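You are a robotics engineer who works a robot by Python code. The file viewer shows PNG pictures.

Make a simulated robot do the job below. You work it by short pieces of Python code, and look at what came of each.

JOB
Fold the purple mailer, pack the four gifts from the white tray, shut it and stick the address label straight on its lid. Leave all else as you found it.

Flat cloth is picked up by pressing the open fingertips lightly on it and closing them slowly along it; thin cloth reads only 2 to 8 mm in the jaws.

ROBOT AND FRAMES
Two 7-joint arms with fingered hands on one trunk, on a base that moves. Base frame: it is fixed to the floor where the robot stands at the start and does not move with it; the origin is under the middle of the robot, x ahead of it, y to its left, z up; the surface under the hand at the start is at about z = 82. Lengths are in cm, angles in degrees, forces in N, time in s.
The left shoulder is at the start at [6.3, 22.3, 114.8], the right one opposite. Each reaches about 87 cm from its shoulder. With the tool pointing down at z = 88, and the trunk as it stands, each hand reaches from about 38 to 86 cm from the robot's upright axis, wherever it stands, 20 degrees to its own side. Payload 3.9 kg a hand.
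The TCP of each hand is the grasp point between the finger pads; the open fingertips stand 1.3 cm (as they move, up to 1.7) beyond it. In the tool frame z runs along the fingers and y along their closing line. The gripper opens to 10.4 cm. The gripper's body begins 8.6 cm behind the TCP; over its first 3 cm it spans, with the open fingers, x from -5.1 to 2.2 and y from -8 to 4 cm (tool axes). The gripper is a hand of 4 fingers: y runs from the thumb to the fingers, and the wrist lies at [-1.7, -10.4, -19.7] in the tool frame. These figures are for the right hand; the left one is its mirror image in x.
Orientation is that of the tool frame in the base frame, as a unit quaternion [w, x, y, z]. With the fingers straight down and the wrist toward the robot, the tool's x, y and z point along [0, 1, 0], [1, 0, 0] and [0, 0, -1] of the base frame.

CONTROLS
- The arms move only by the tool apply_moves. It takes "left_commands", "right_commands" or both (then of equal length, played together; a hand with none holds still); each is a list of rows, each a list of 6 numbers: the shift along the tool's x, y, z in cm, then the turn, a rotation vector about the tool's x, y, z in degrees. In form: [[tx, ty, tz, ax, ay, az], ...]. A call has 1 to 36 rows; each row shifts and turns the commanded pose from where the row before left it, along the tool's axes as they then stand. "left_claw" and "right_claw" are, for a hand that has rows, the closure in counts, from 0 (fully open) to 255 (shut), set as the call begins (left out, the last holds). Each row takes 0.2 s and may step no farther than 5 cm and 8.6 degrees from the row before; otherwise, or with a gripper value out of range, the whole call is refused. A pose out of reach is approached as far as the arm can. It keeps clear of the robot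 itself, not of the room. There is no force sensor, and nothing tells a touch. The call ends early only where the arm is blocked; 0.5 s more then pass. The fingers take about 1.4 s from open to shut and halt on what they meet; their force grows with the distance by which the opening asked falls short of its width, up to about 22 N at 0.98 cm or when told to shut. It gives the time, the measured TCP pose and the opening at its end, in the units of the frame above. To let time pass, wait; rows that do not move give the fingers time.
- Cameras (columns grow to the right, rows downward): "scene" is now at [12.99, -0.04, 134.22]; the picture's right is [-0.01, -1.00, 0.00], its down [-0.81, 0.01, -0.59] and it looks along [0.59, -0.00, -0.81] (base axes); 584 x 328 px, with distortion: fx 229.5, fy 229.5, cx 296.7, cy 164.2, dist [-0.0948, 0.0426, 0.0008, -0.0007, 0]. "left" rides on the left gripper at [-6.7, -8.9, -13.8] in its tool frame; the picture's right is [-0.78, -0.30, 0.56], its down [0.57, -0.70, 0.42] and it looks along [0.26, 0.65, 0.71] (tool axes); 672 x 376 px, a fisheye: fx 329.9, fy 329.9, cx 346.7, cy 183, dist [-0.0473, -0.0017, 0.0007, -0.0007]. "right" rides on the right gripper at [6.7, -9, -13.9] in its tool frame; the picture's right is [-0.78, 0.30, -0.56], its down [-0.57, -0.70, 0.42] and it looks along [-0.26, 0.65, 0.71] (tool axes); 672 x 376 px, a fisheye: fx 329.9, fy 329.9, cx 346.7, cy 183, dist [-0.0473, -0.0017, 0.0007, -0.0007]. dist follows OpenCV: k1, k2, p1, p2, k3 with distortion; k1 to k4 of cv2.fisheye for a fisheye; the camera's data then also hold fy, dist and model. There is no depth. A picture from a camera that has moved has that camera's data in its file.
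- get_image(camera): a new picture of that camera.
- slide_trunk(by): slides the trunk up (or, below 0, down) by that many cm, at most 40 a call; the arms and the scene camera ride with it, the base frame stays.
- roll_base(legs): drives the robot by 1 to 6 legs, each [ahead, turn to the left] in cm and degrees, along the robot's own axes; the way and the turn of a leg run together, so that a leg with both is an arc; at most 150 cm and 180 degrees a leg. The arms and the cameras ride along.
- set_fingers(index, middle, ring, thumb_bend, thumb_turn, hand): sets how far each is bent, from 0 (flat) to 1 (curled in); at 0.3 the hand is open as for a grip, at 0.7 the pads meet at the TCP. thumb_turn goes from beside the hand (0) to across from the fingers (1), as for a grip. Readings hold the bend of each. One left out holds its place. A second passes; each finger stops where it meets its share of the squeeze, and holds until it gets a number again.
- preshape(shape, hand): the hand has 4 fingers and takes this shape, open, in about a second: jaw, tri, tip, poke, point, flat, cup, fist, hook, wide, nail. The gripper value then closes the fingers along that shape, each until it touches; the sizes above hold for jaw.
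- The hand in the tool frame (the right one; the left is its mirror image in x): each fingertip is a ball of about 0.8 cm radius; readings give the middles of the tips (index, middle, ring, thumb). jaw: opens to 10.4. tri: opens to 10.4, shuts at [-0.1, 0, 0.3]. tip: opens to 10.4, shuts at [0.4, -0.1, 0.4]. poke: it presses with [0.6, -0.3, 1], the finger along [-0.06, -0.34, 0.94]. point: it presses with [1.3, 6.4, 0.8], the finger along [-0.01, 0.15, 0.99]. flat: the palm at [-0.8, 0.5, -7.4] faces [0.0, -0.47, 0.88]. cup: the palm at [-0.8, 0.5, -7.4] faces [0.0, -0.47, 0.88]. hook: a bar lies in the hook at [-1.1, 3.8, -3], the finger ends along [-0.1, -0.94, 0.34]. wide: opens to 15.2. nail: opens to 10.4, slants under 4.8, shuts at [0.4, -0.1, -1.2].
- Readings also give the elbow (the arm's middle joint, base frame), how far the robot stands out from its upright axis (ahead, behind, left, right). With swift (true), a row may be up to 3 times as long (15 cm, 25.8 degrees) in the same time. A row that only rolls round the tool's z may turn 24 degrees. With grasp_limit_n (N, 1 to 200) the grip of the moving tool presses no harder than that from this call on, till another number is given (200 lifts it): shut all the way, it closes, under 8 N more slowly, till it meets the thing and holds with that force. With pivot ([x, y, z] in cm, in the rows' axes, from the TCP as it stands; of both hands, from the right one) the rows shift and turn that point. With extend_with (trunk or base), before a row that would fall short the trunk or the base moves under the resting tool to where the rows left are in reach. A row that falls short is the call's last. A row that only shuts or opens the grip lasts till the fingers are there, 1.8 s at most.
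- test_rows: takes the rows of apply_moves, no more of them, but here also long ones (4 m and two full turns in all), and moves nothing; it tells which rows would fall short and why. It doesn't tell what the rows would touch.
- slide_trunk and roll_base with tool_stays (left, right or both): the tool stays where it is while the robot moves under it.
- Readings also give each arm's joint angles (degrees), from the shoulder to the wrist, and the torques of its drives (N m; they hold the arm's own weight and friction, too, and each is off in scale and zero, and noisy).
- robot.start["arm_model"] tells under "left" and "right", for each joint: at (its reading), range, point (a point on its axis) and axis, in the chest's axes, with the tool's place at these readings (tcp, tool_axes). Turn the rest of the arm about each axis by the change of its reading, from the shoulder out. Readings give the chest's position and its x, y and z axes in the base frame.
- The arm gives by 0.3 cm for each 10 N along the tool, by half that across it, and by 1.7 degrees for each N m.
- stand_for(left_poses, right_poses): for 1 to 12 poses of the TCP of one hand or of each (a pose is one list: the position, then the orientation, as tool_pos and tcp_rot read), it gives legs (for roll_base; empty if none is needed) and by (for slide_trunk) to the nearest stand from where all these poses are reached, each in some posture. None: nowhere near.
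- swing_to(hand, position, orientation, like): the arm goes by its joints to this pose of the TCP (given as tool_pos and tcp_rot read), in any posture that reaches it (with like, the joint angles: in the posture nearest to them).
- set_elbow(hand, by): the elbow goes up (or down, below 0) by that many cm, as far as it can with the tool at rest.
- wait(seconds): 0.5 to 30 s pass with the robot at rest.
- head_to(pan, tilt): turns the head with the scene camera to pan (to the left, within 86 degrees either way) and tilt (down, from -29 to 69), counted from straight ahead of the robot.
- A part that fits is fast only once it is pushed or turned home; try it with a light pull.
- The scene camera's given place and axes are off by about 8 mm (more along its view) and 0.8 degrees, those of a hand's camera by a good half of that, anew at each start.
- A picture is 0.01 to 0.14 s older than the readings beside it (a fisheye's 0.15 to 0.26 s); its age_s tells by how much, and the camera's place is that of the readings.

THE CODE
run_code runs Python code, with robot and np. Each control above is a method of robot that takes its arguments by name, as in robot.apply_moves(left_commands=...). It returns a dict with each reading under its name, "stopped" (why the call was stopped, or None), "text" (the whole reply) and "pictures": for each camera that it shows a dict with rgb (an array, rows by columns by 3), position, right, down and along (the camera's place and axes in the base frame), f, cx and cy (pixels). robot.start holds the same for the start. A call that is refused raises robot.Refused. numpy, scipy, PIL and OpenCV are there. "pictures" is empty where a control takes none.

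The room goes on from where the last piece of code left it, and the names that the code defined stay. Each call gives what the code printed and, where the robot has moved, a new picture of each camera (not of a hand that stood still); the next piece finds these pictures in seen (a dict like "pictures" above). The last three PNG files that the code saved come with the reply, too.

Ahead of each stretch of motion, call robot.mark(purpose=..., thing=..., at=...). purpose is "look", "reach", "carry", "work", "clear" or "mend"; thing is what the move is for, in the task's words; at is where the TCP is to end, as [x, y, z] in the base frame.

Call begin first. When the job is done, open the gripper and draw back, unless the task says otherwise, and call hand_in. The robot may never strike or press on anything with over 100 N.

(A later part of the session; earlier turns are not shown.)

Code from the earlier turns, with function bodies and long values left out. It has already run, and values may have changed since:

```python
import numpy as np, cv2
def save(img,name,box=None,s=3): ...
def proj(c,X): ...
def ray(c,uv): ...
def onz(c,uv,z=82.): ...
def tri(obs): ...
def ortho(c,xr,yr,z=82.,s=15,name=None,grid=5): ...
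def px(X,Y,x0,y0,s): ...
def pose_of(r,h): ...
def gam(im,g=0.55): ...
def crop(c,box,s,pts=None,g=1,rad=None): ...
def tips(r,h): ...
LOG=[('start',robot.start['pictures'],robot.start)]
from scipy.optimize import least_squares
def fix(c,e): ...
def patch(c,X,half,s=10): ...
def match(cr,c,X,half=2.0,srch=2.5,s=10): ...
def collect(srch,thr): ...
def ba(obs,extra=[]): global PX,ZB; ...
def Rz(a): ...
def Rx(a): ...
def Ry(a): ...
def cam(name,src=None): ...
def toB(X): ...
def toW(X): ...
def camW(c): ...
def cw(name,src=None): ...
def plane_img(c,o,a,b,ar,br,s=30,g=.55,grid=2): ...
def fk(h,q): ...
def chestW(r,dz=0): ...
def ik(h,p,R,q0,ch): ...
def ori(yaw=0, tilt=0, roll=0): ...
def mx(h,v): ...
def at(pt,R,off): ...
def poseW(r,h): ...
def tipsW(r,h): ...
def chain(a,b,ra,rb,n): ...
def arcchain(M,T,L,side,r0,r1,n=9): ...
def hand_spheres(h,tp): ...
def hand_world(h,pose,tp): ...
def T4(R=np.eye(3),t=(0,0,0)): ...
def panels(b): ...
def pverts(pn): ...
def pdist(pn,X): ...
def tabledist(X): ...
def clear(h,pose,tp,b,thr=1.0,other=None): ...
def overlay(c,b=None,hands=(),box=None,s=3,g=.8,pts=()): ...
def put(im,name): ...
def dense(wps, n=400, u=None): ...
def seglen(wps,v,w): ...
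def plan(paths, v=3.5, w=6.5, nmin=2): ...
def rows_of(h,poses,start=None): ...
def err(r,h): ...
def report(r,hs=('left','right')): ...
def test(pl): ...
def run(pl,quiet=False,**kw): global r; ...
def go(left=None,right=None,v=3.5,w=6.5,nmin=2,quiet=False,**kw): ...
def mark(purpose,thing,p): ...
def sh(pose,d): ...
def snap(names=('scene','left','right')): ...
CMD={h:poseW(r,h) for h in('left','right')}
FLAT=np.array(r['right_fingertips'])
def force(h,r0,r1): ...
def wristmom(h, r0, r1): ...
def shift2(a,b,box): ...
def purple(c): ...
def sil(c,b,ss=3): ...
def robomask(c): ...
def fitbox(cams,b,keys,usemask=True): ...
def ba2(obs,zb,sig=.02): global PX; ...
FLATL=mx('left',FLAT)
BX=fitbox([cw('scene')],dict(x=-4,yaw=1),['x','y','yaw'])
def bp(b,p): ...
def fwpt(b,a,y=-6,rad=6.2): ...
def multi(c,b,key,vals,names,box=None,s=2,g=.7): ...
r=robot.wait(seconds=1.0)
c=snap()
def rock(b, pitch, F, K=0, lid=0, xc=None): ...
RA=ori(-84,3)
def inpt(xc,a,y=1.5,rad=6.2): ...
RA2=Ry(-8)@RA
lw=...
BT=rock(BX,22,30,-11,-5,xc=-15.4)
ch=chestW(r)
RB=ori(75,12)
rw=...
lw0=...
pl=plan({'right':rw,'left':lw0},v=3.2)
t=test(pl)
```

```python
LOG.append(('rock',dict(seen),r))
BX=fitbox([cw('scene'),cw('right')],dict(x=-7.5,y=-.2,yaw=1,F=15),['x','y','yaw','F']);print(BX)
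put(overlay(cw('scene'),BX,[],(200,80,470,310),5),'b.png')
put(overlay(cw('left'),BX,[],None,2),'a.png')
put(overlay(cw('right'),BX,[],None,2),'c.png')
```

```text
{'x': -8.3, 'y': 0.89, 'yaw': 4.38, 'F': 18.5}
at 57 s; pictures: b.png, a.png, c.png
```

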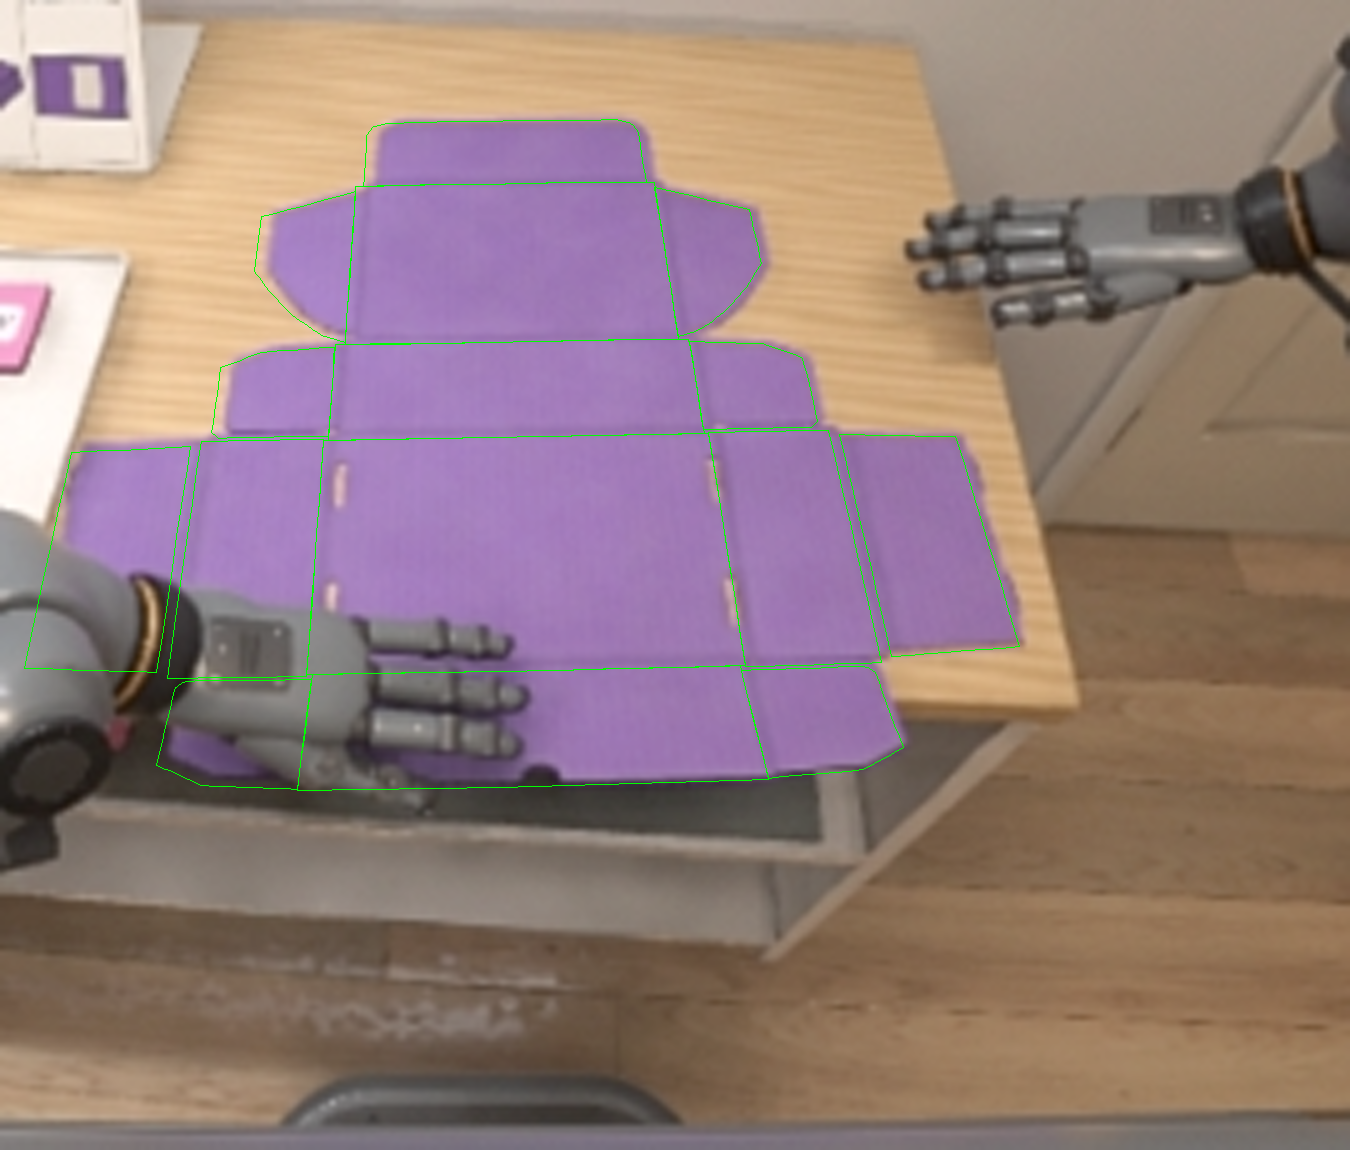

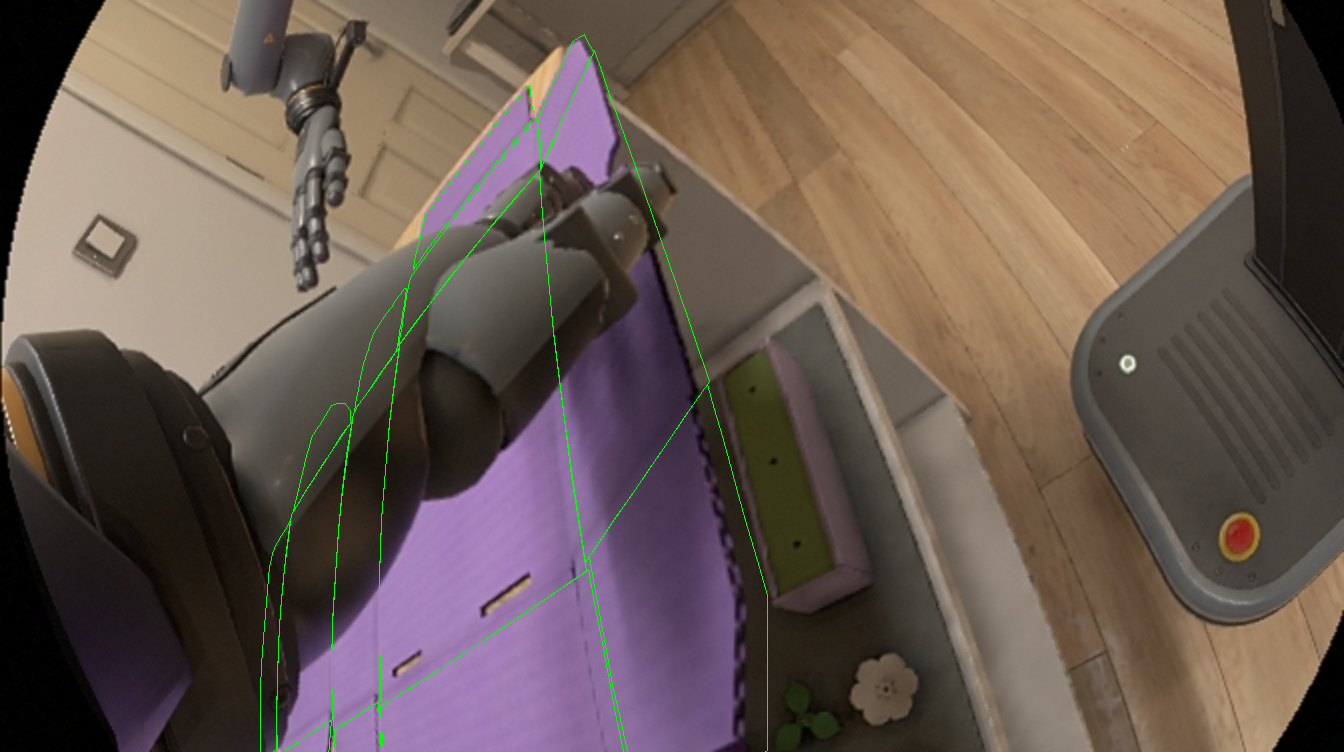

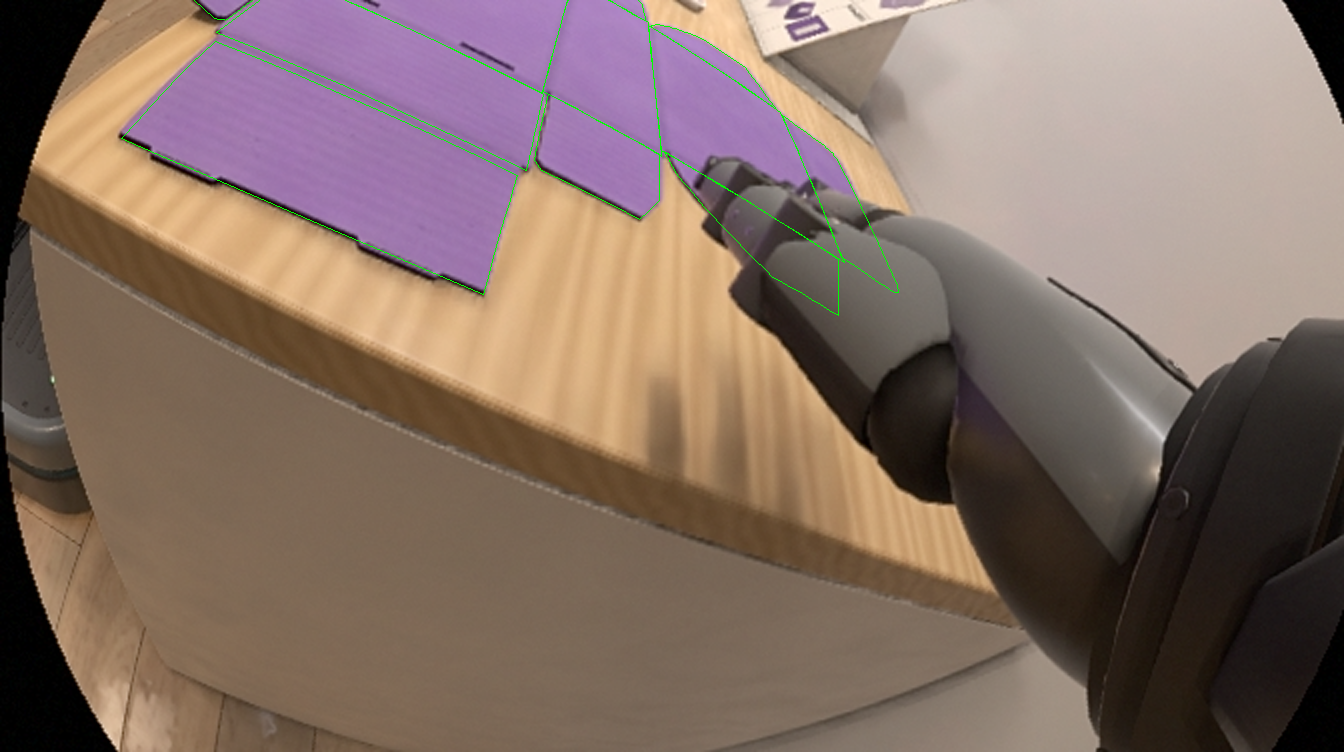

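```python
pl=plan({'left':[sh(CMD['left'],[-3.4,0,0]),sh(CMD['left'],[-4.4,0,-.7]),sh(CMD['left'],[-4.5,0,-1.9])]},v=.8);t=test(pl)
if 'every row' in t['text']:
    mark('work','purple mailer',pl['left'][-1][0]);run(pl)
```

```text
9 rows: every row is in reach
left fingertips at the last pose, as now bent (base frame): [[26.3, -31.9, 82.5], [29.2, -32.9, 81.6], [31.9, -32.3, 82.7], [24.0, -27.5, 83.6]]
left tcp [-24.88  10.88  -2.91] err [-0.02 -0.19 -0.08] [-0.4 -0.   0. ] w 0.0 bend [0.0, 0.0, 0.0, 0.7, 0.0]
   tips [[-25.89, 1.59, -0.38], [-23.07, 0.53, -0.16], [-20.4, 1.78, 0.72], [-29.12, 5.08, 1.59]]
   q [-13.1, 52.6, -41.3, 137.3, 46.0, -50.6, -42.4] tq [3.44, 5.93, 4.0, 6.94, -0.34, 0.52, 0.06] elb [-54.  45.  22.]
at 59 s; pictures: scene, left
```

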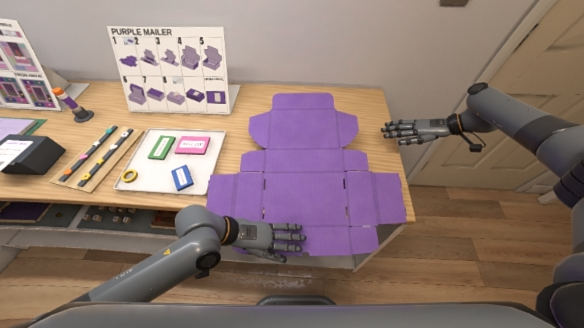

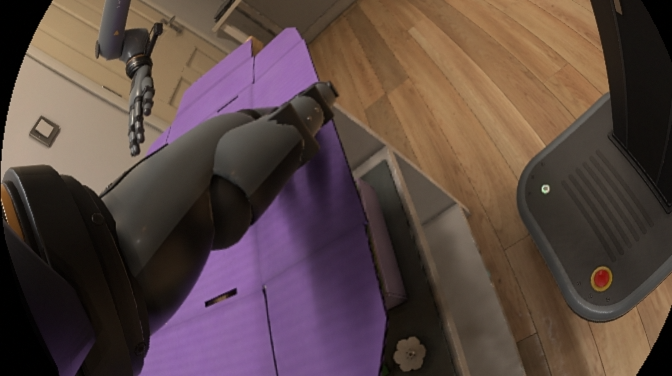

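```python
c=snap();LOG.append(('seesaw',c,r))
BX=fitbox([c['scene'],c['right']],dict(x=-12.6,y=.5,yaw=2,F=25,pitch=-18,z=1.3,K=-5,lid=-2),['x','y','yaw','pitch','z','K','lid','F']);print(BX)
put(overlay(c['scene'],BX,[],(190,70,460,300),5),'b.png')
put(overlay(c['right'],BX,[],None,2),'c.png')
```

```text
{'x': -12.4, 'y': 0.86, 'yaw': 3.44, 'F': 27.93, 'pitch': -17.72, 'z': 1.58, 'K': -4.99, 'lid': -1.99}
at 59 s; pictures: b.png, c.png
```

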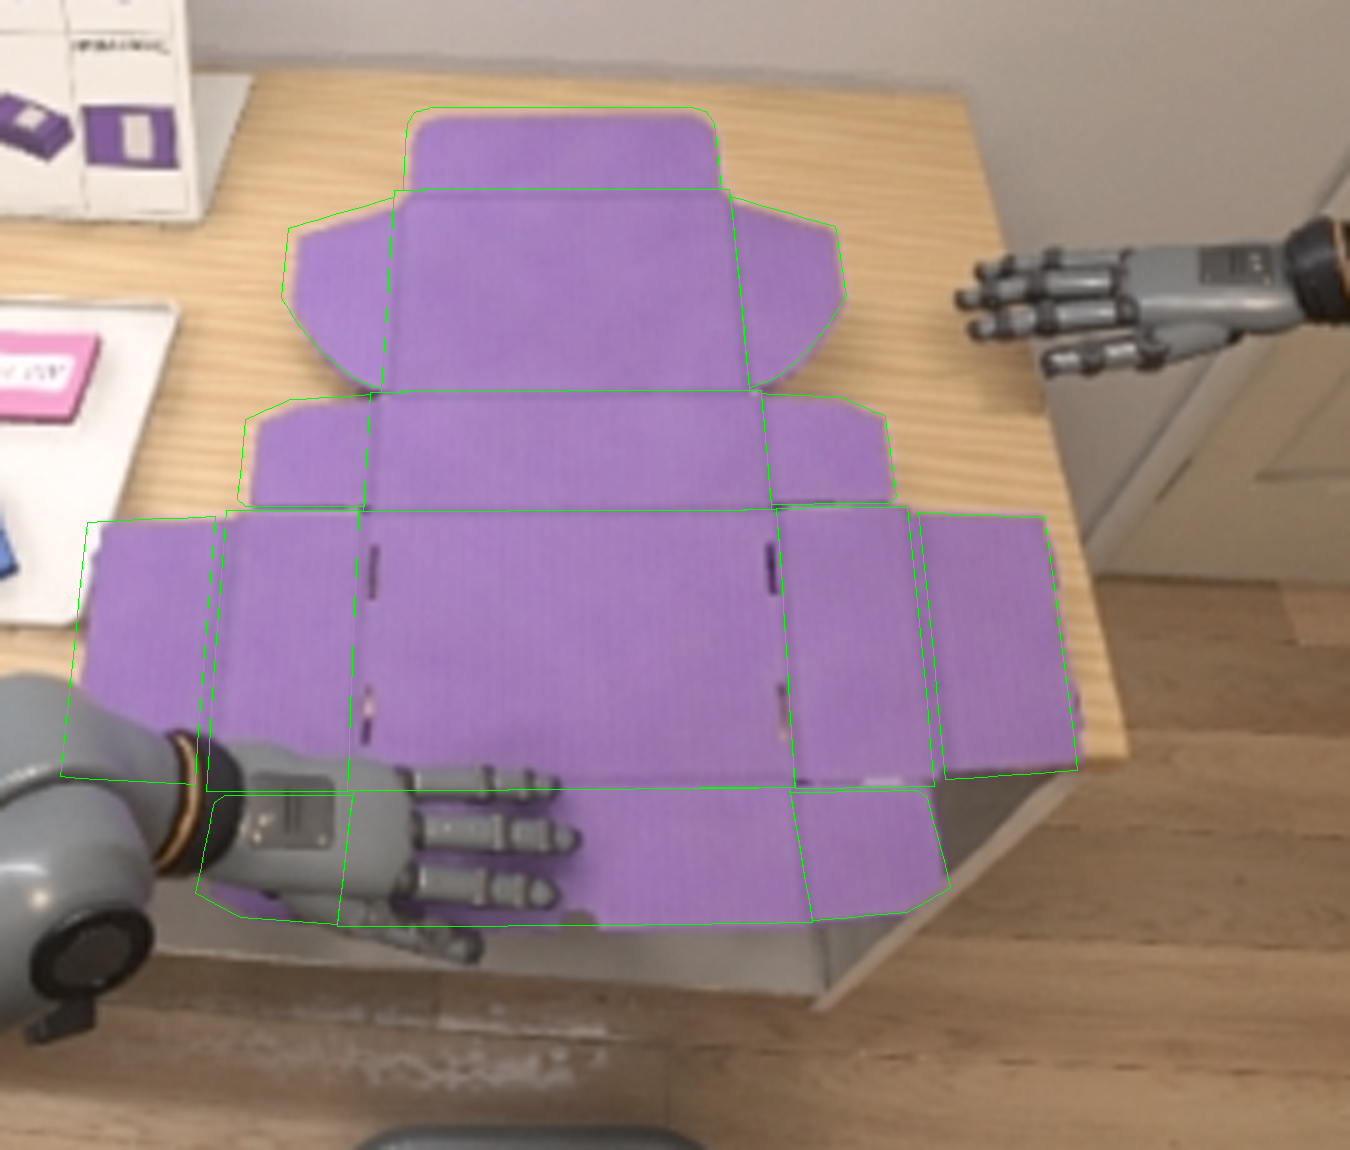

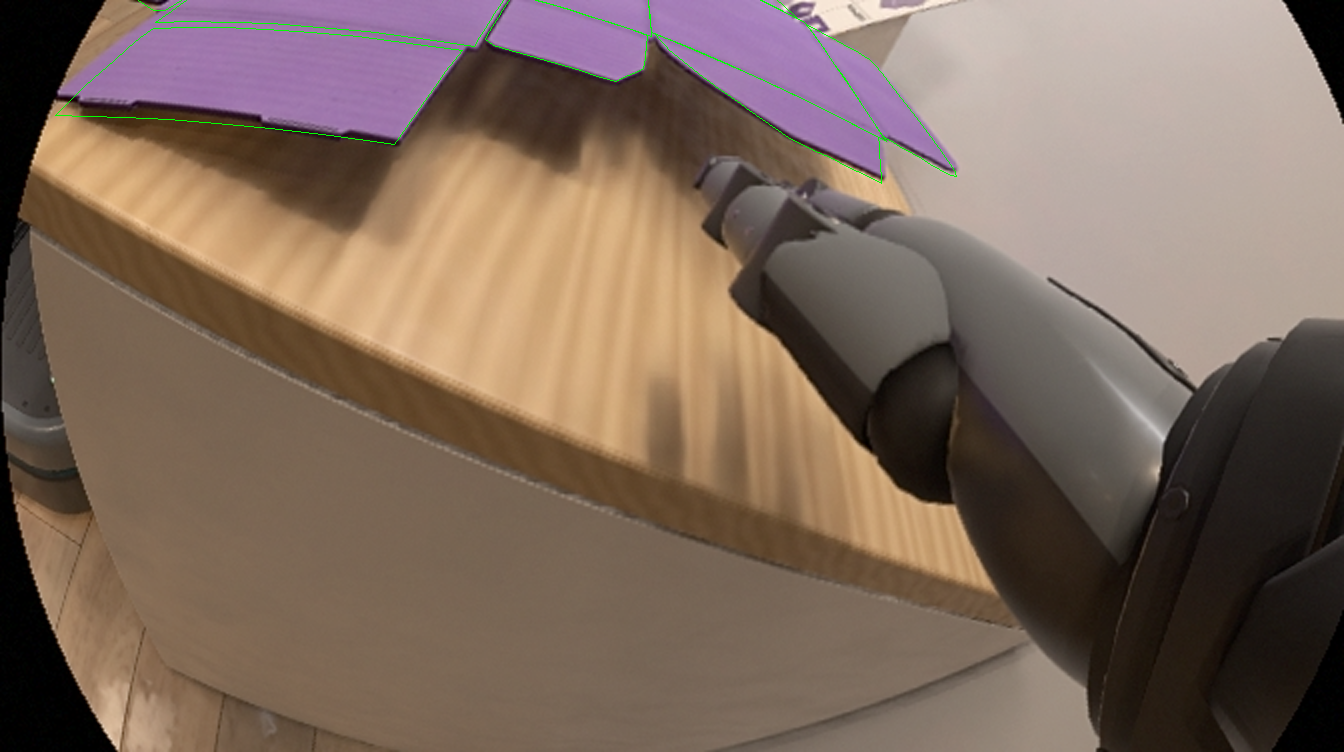

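```python
BF=dict(x=-12.5,y=.7,yaw=3.4,F=55)
RB=ori(78,14)
rin=[at([7.5,-21,2.2],RB,FLAT[1]),at([8.5,-13,1.6],RB,FLAT[1]),at([9.5,-3.5,1.6],RB,FLAT[1])]
for p_ in rin: print(clear('right',p_,FLAT,BX,1.2))
ch=chestW(r)
for yaw,tilt,X,Y in[(-45,12,3.5,0),(-45,12,3.5,4),(-35,12,4,1),(-60,12,2.5,4),(-45,16,3.5,2),(-30,8,4,0)]:
    p_=at(bp(BF,[X,Y,1.0]),ori(yaw,tilt),FLATL[1]);q,e,pts=ik('left',*p_,r['left_joint angles'],ch)
    print(yaw,tilt,X,Y,np.round(q),np.round(pts[5]),[(K,[x for x in clear('left',p_,FLATL,dict(BF,K=K),.8) if not x.startswith(('base','table'))]) for K in(120,135,145)])
```

```text
[]
['eKr-thumbtip 1.0', 'table-middletip 0.8']
['lid-index 0.7', 'eKr-thumb 0.0', 'dr-palm -0.8', 'table-middletip 0.8']
-45 12 3.5 0 [-20.  24. -37. 127.  17. -48. -13.] [-26.  18.  14.] [(120, []), (135, ['K-ringtip 0.2', 'dl-wrist 0.6']), (145, ['K-ring -0.6', 'lid-palm -0.5', 'dl-wrist -2.6'])]
-45 12 3.5 4 [-21.  30. -33. 129.  25. -46. -16.] [-26.  22.  14.] [(120, []), (135, ['K-ringtip 0.2']), (145, ['K-ring -0.6', 'lid-ring -0.2', 'eKl-ring 0.5', 'dl-wrist -1.9'])]
-35 12 4 1 [-26.  17. -39. 126.   2. -47.  -6.] [-28.  16.  14.] [(120, []), (135, ['K-ringtip 0.2']), (145, ['K-ring -0.5', 'lid-wrist -0.1', 'tuck-wrist 0.7', 'dl-wrist -0.9'])]
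-60 12 2.5 4 [-12.  43. -31. 127.  51. -47. -30.] [-22.  26.  14.] [(120, []), (135, ['K-ring 0.3', 'lid-ring 0.7', 'eKl-palm 0.6', 'dl-palm 0.3']), (145, ['K-ring -0.7', 'lid-ring -0.4', 'eKl-ring -0.6', 'dl-palm -1.2'])]
-45 16 3.5 2 [-22.  27. -34. 127.  24. -41. -18.] [-26.  21.  13.] [(120, ['eFl-wrist 0.6']), (135, ['K-ringtip 0.3', 'eFl-wrist 0.6']), (145, ['K-ring -0.4', 'lid-palm 0.1', 'eFl-wrist 0.6', 'dl-wrist -1.2'])]
-30 8 4 0 [-25.  14. -44. 125.  -9. -53.   5.] [-28.  13.  16.] [(120, []), (135, ['K-ringtip 0.3']), (145, ['K-ring -0.5', 'lid-wrist -1.8', 'tuck-wrist -2.3', 'dl-wrist -1.7'])]
at 59 s; pictures: none, as the robot has not moved
```

```python
rin=[at([9,-21,2.4],RB,FLAT[1]),at([9.8,-13,1.6],RB,FLAT[1]),at([10.5,-4.5,1.6],RB,FLAT[1])]
RH=ori(-42,9)
lw=[sh(CMD['left'],[.6,0,3]),sh(CMD['left'],[2.5,0,9]),at([-15,1.5,10],ori(-60,8),FLATL[1]),at([-10,1.8,6],RH,FLATL[1])]
pl=plan({'right':rin},v=[2.5,2,2]);t=test(pl);pl2=plan({'left':lw},v=[1.2,2,2.5,2.5]);t2=test(pl2)
if 'every row' in t['text'] and 'every row' in t2['text']:
    mark('reach','purple mailer, lid',rin[-1][0]);run(pl)
    mark('reach','purple mailer, base',lw[-1][0]);run(pl2)
```

```text
12 rows: every row is in reach
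right fingertips at the last pose, as now bent (base frame): [[58.5, -43.8, 84.5], [61.5, -44.0, 84.2], [63.8, -45.8, 84.4], [54.6, -47.0, 85.7]]
14 rows: every row is in reach
left fingertips at the last pose, as now bent (base frame): [[39.4, -35.2, 88.4], [42.3, -34.5, 88.4], [43.9, -32.0, 88.7], [34.9, -33.4, 90.3]]
right tcp [  7.53 -13.64  -2.4 ] err [0.11 0.05 0.05] [-0.3  0.1 -0.1] w 0.0 bend [0.0, 0.0, 0.0, 0.7, 0.01]
   tips [[7.75, -4.74, 2.2], [10.68, -4.31, 1.92], [13.18, -5.73, 2.21], [4.5, -8.62, 3.59]]
   q [54.2, 53.0, -71.9, 69.1, 136.4, -44.0, -81.9] tq [17.29, 9.32, 10.12, 1.16, 0.32, 0.18, 0.18] elb [-23. -38.  33.]
left tcp [-18.12   7.34   2.76] err [ 0.01 -0.31 -0.04] [-0.1  0.   0.1] w 9.58 bend [0.0, 0.01, 0.0, 0.7, 0.0]
   tips [[-12.58, 0.05, 6.65], [-10.01, 1.46, 5.92], [-8.6, 4.13, 6.67], [-17.27, 1.0, 8.32]]
   q [50.1, 70.1, -104.1, 134.4, -16.5, -38.6, 84.3] tq [9.55, 6.8, 6.13, 5.17, -1.06, 0.07, 0.11] elb [-33.  48.  35.]
at 67 s; pictures: scene, right, left
```

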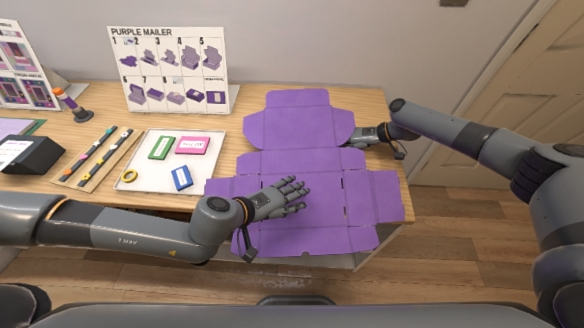

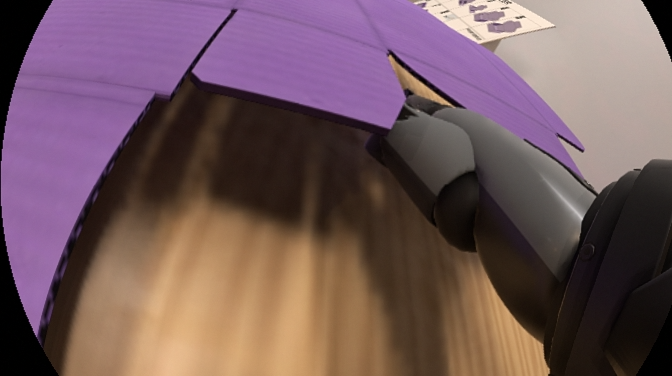

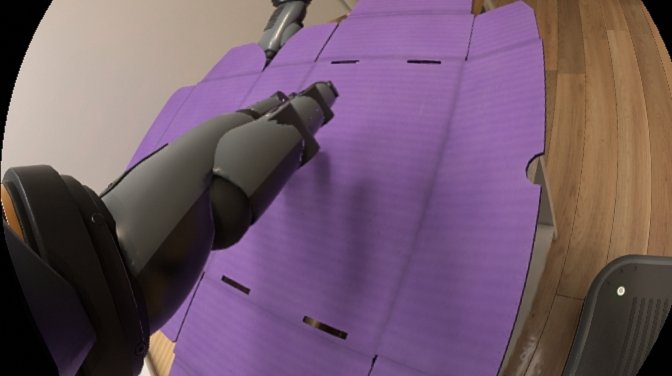

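```python
c={k:cw(k) for k in('scene','left','right')};LOG.append(('prop',c,r))
BX=fitbox([c['scene'],c['left']],dict(BX,F=35,roll=0,pitch=-17),['x','y','yaw','pitch','z','roll','K','F']);print(BX)
put(overlay(c['scene'],BX,[],(190,70,460,300),5),'b.png')
put(overlay(c['left'],BX,[],None,2),'c.png')
put(overlay(c['right'],BX,[],None,2),'a.png')
```

```text
{'x': -12.97, 'y': 1.14, 'yaw': 6.34, 'F': 39.32, 'pitch': -18.79, 'z': 1.34, 'K': -3.17, 'lid': -1.99, 'roll': -1.58}
at 67 s; pictures: b.png, c.png, a.png
```

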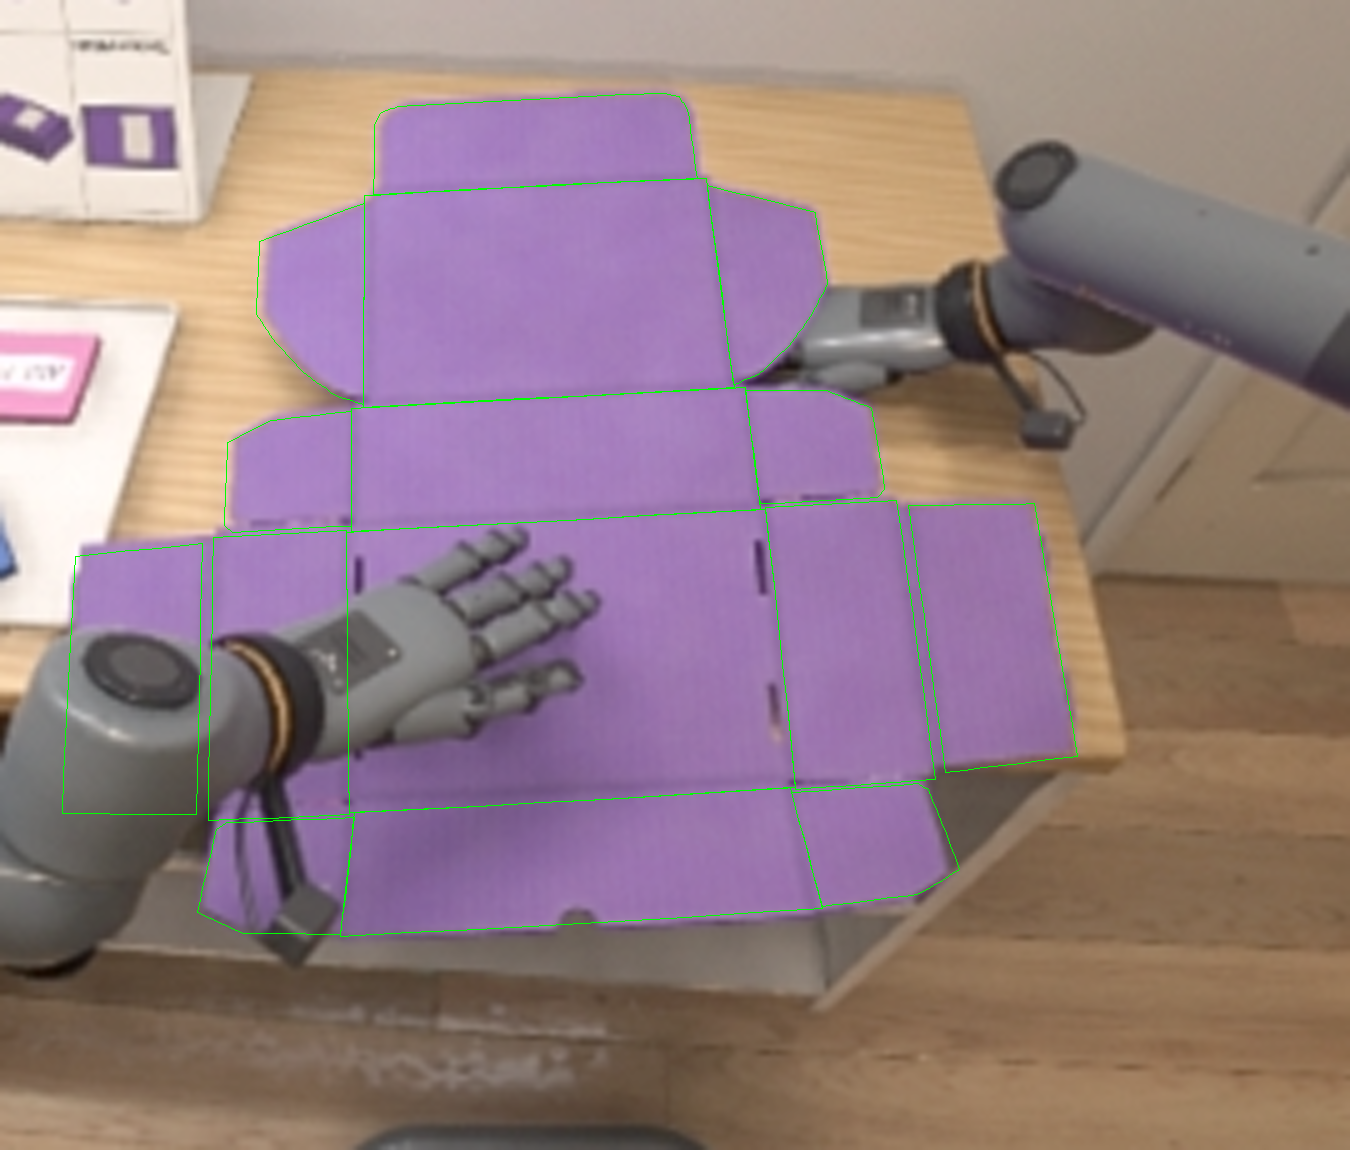

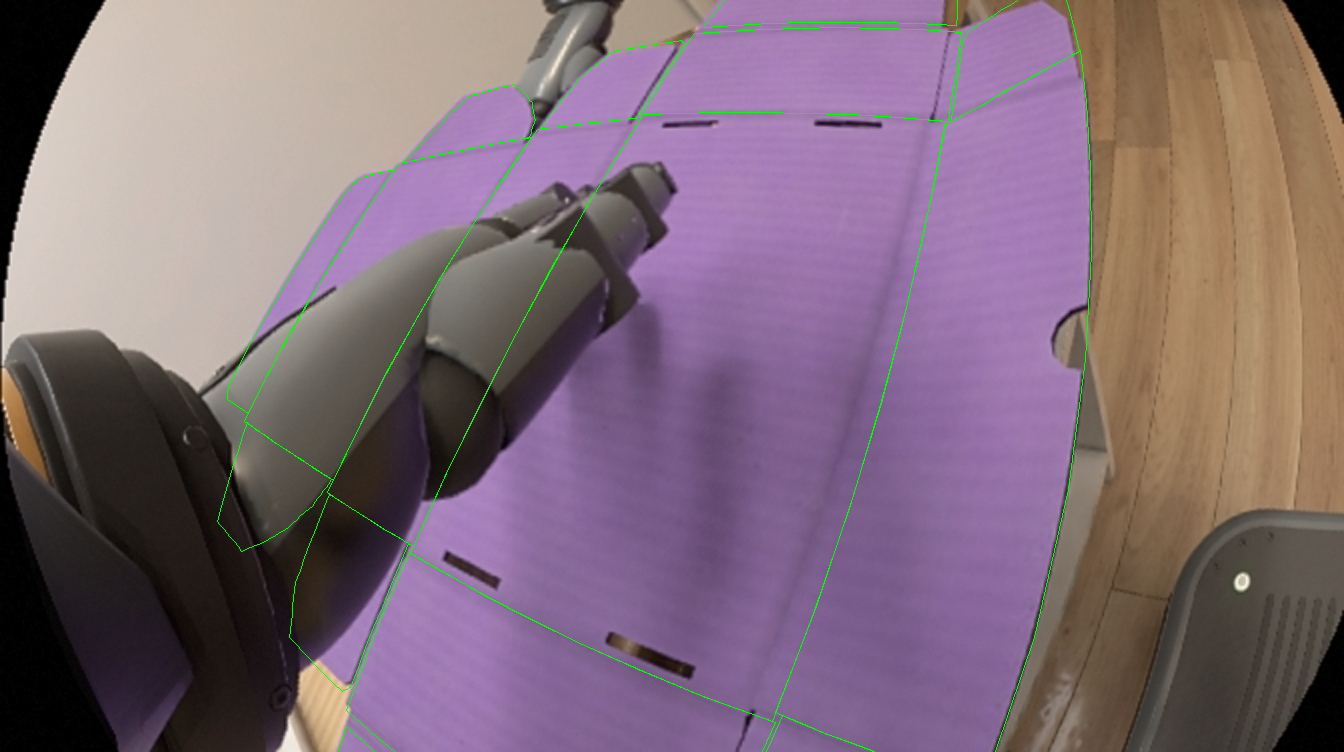

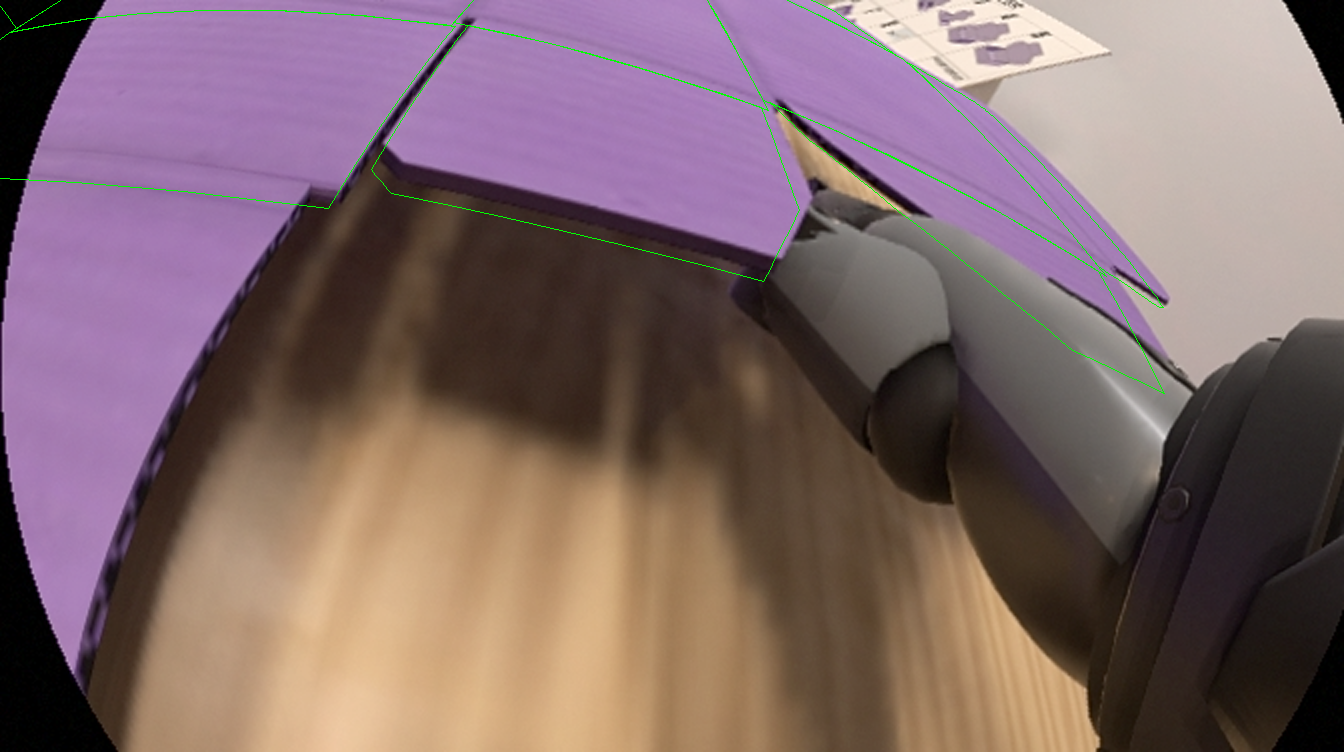

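```python
ra=r
mark('work','purple mailer, base',at([-8.8,2,-.8],RH,FLATL[1])[0])
go(left=[at([-9.9,2.2,3.4],RH,FLATL[1]),at([-8.8,2.2,.8],RH,FLATL[1]),at([-8.7,2.2,-.8],RH,FLATL[1])],v=.9)
print(force('left',ra,r),wristmom('left',ra,r)[0])
c=snap();LOG.append(('pressed',c,r))
BX=fitbox([c['scene'],c['left']],dict(BX,x=-12.3,F=37,roll=0,pitch=0,z=0,K=25,lid=-2),['x','y','yaw','K','lid','F','pitch']);print(BX)
put(overlay(c['scene'],BX,[],(190,70,460,300),5),'b.png')
put(overlay(c['right'],BX,[],None,2),'a.png')
```

```text
left tcp [-16.83   7.8   -3.43] err [ 0.   -0.24  0.57] [-1.5 -2.1 -0.4] w 0.04 bend [0.0, 0.0, 0.0, 0.7, 0.0]
   tips [[-11.4, 0.43, 1.15], [-8.56, 1.72, 1.23], [-7.41, 4.51, 1.38], [-16.24, 1.6, 2.32]]
   q [40.2, 64.0, -99.5, 120.1, -29.7, -31.8, 91.1] tq [7.4, 6.47, 2.22, 0.84, 0.85, -0.17, 0.07] elb [-35.  47.  30.]
[-4.9  5.  20.3] [-2.29044162 -2.41871807 -0.04329539]
{'x': -13.83, 'y': 1.38, 'yaw': 5.72, 'F': 37.42, 'pitch': -0.0, 'z': 0, 'K': 43.2, 'lid': -11.37, 'roll': 0}
at 70 s; pictures: scene, left, b.png, a.png
```

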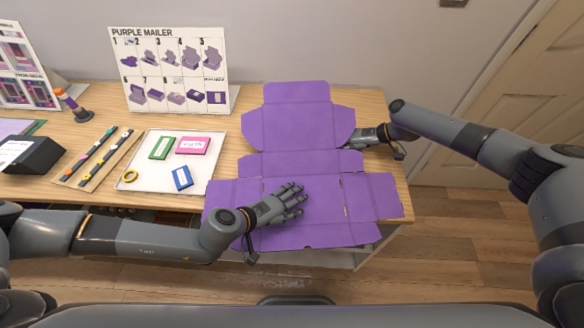

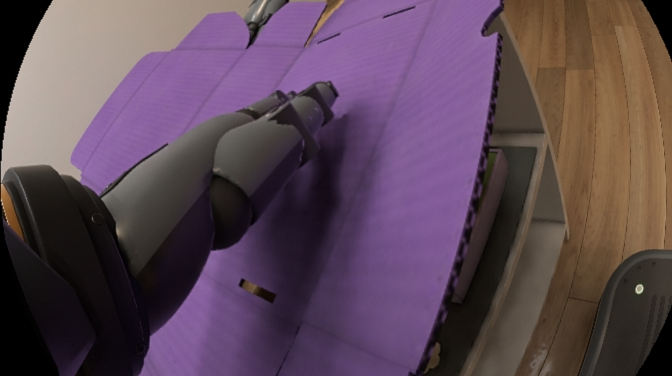

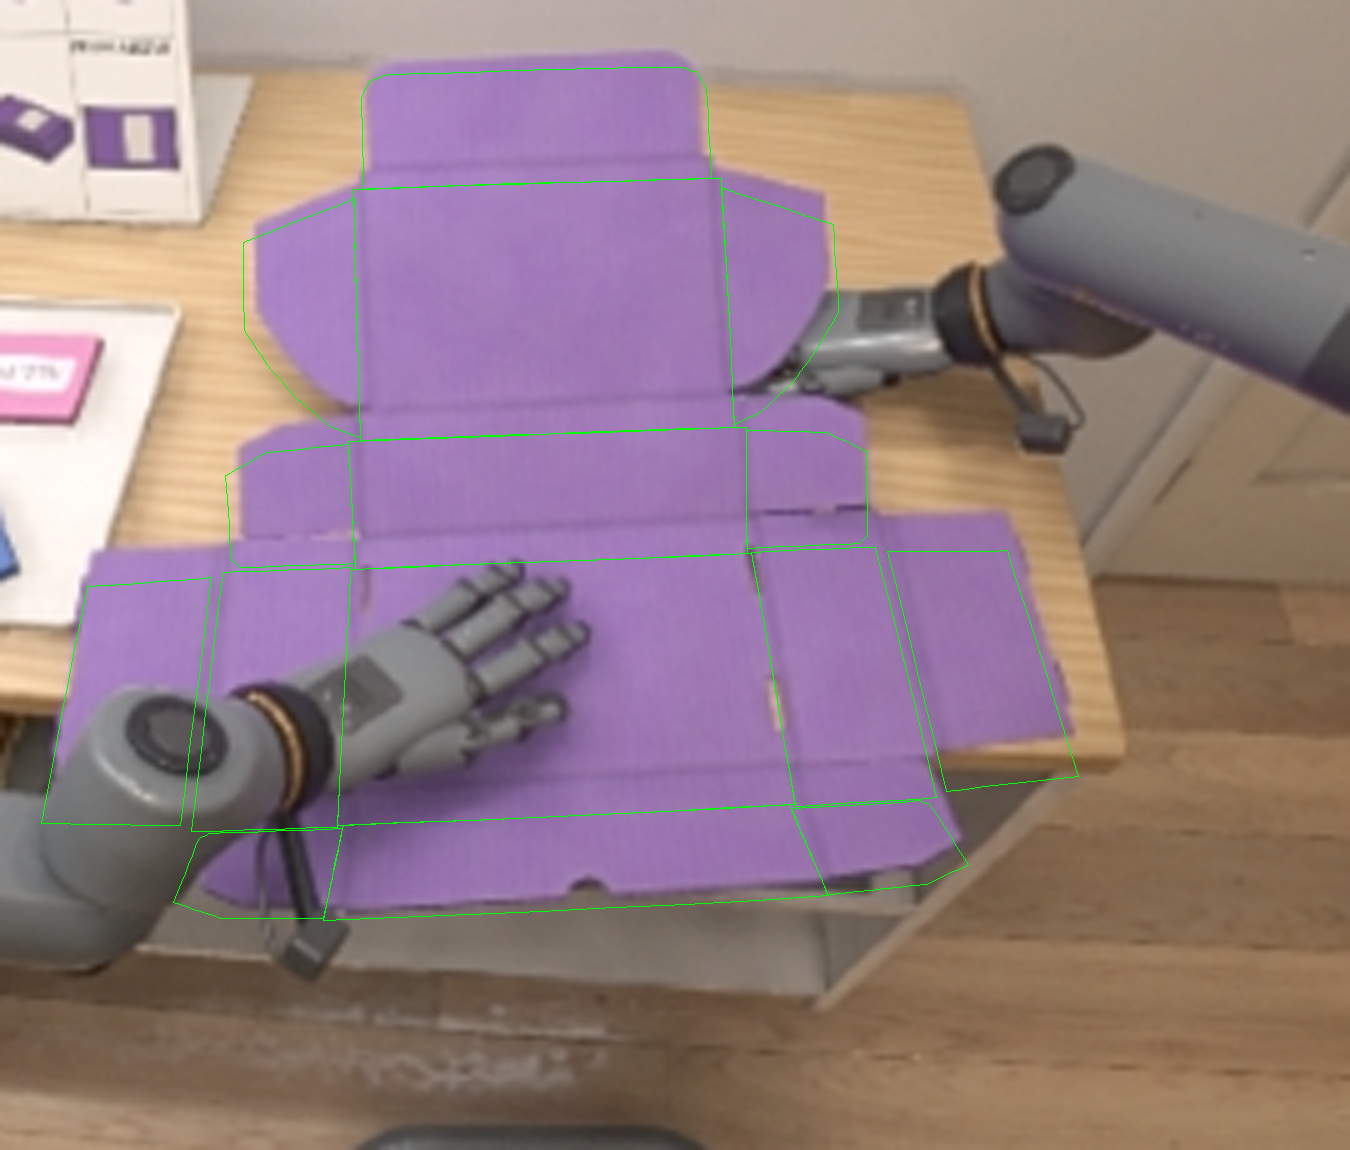

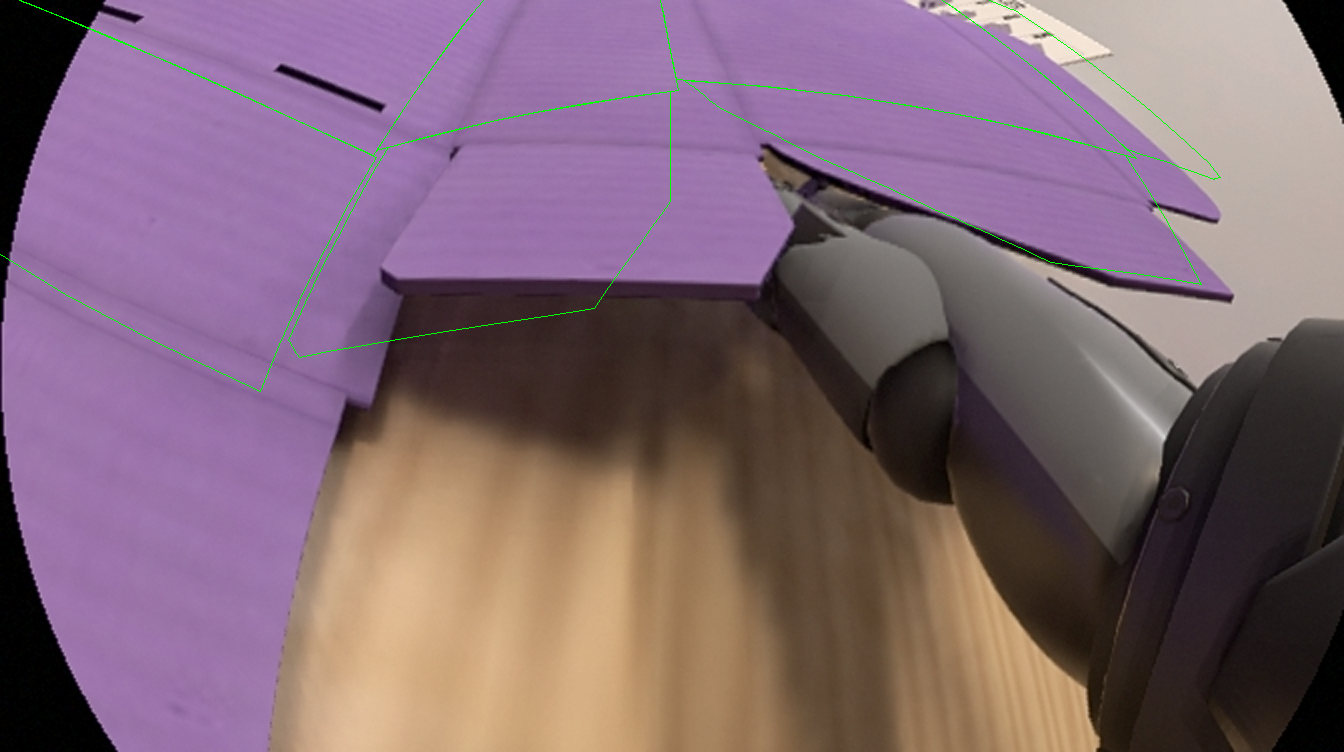

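```python
def ppt(b,k,uv): M=panels(b)[k][0];return M[:3,:3]@np.array([uv[0],uv[1],0.])+M[:3,3]
def fitpts(b,keys,obs_):
    x0=np.array([b.get(k,0.) for k in keys],float)
    def f(x):
        bb=dict(b);bb.update(zip(keys,x));pn=panels(bb)
        return np.r_[np.concatenate([proj(c_,pn[k][0][:3,:3]@np.array([uv[0],uv[1],0.])+pn[k][0][:3,3])-p_ for c_,k,uv,p_ in obs_]),(x-x0)*.003]
    s=least_squares(f,x0,loss='soft_l1');bb=dict(b);bb.update({k:round(float(v),2) for k,v in zip(keys,s.x)})
    print({k:bb[k] for k in keys},'res',np.round(np.linalg.norm(s.fun[:2*len(obs_)].reshape(-1,2),axis=1),1));return bb
s_=lambda X,Y:px(X,Y,190,70,5);h_=lambda X,Y:px(X,Y,0,0,2)
cs,cr=c['scene'],c['right']
BX=fitpts(dict(x=-12,y=1,yaw=6,F=37,K=22),['x','y','yaw','K','lid','F','pitch','z'],[(cs,'ir',(7.4,-7.7),s_(1008,514)),(cs,'ir',(-7.4,-7.7),s_(1072,736)),(cs,'il',(7.4,7.7),s_(92,552)),(cs,'base',(8,-12.4),s_(752,514)),(cs,'lid',(0,-11.4),s_(735,393)),(cs,'lid',(0,11.4),s_(362,408)),(cs,'lid',(15.6,-11.4),s_(713,156)),(cs,'lid',(15.6,11.4),s_(358,168)),(cs,'F',(-7.8,0),s_(590,893)),
 (cr,'base',(8,-12.4),h_(455,152)),(cr,'lid',(0,-11.4),h_(762,148)),(cr,'lid',(15.6,-11.4),h_(1152,206)),(cr,'or',(8.1,-7.9),h_(370,407)),(cr,'eKr',(6.1,-7.6),h_(757,291))])
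BF=dict(x=BX['x'],y=BX['y'],yaw=BX['yaw'],F=37)
def touch(h,pose,tp,b,names,n,gap=0.):
    # slide the pose along n until it just touches the named panels (coming from the +n side)
    pn=panels(b);n=np.asarray(n,float);p=sh(pose,n*6)
    for i in range(40):
        o,_=hand_world(h,p,tp);d=min((pdist(pn[k],o[:,:3])-o[:,3]).min() for k in names)-gap
        if d<.02:break
        p=sh(p,-n*d)
    return p
def lidpose(K,yaw,tilt,rad=14,y=-5.5):
    b=dict(BF,K=K);M=panels(b)['K'][0];n=-M[:3,2]
    return touch('right',at(ppt(b,'K',(rad,y)),ori(yaw,tilt),FLAT[0]),FLAT,b,['lid','dr','K'],n)
Lh=hand_world('left',poseW(r,'left'),r['left_fingertips'])
LW=[]
for K,yaw,tilt in[(35,82,18),(50,88,20),(70,93,18),(90,96,16),(110,96,14),(125,96,12),(138,96,10)]:
    p_=lidpose(K,yaw,tilt);LW.append(p_)
    print(K,np.round(p_[0]+p_[1]@FLAT[0],1),clear('right',p_,FLAT,dict(BF,K=K),.8,Lh),[x for x in clear('left',poseW(r,'left'),r['left_fingertips'],dict(BF,K=K),.8) if not x.startswith(('base','table'))])
pl=plan({'right':LW},v=1.8);t=test(pl)
```

```text
{'x': -12.02, 'y': 1.14, 'yaw': 6.42, 'K': 42.84, 'lid': -24.73, 'F': 32.19, 'pitch': -4.89, 'z': 0.63} res [ 0.6  1.   1.   0.7  1.   0.2  0.5  0.4  0.5  0.8 42.3  0.3  2.4  2.7]
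35 [11.4 -1.8  3.2] ['dr-palm -0.1'] []
50 [ 8.7 -2.1  8.1] ['lid-thumbtip 0.5', 'dr-palm 0.0'] []
70 [ 4.7 -2.5 12. ] ['lid-thumbtip 0.0', 'dr-thumb 0.3'] []
90 [-0.2 -3.1 14.1] ['lid-thumbtip 0.0', 'dr-thumb 0.3'] []
110 [-5.8 -3.7 14.2] ['lid-thumbtip -0.0', 'dr-thumb 0.2'] []
125 [-9.9 -4.2 12.7] ['lid-thumbtip 0.0', 'dr-thumb 0.2'] []
138 [-13.   -4.5  10.4] ['lid-thumbtip -0.0', 'dr-thumb 0.2'] ['K-ringtip 0.3', 'dl-wrist 0.1']
21 rows: every row is in reach
right fingertips at the last pose, as now bent (base frame): [[38.3, -39.9, 92.6], [41.1, -39.1, 92.3], [43.9, -40.2, 92.5], [35.5, -44.0, 94.2]]
at 70 s; pictures: scene
```

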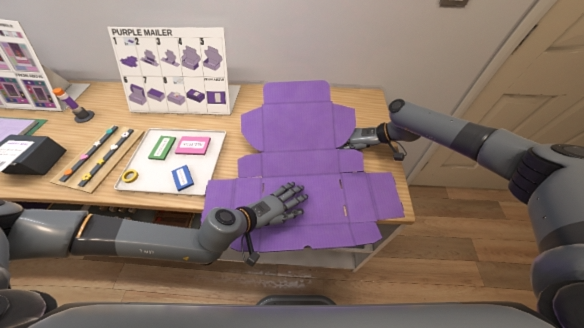

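```python
OB=[(cs,'ir',(7.4,-7.7),s_(1008,514)),(cs,'ir',(-7.4,-7.7),s_(1072,736)),(cs,'il',(7.4,7.7),s_(92,552)),(cs,'base',(8,-12.4),s_(752,514)),(cs,'lid',(0,-11.4),s_(735,393)),(cs,'lid',(0,11.4),s_(362,408)),(cs,'lid',(15.6,-11.4),s_(713,156)),(cs,'lid',(15.6,11.4),s_(358,168)),(cs,'F',(-7.8,0),s_(590,893)),
 (cr,'base',(8,-12.4),h_(455,152)),(cr,'lid',(0,-11.4),h_(762,148)),(cr,'lid',(15.6,-11.4),h_(1152,206)),(cr,'or',(8.1,-7.9),h_(370,407))]
BX=fitpts(dict(x=-12,y=1,yaw=6,F=37,K=22),['x','y','yaw','K','lid','F','pitch','z'],OB)
put(overlay(c['scene'],BX,[],(190,70,460,300),4),'b.png')
put(overlay(c['right'],BX,[hand_world('right',poseW(r,'right'),FLAT)][:0],None,2),'a.png')
put(overlay(c['left'],BX,[],None,2),'c.png')
```

```text
{'x': -12.1, 'y': 1.11, 'yaw': 6.58, 'K': 24.57, 'lid': 2.27, 'F': 33.42, 'pitch': -5.12, 'z': 0.56} res [0.5 1.  1.5 0.8 1.  0.7 1.2 0.9 0.3 1.9 1.  3.  1.5]
at 70 s; pictures: b.png, a.png, c.png
```

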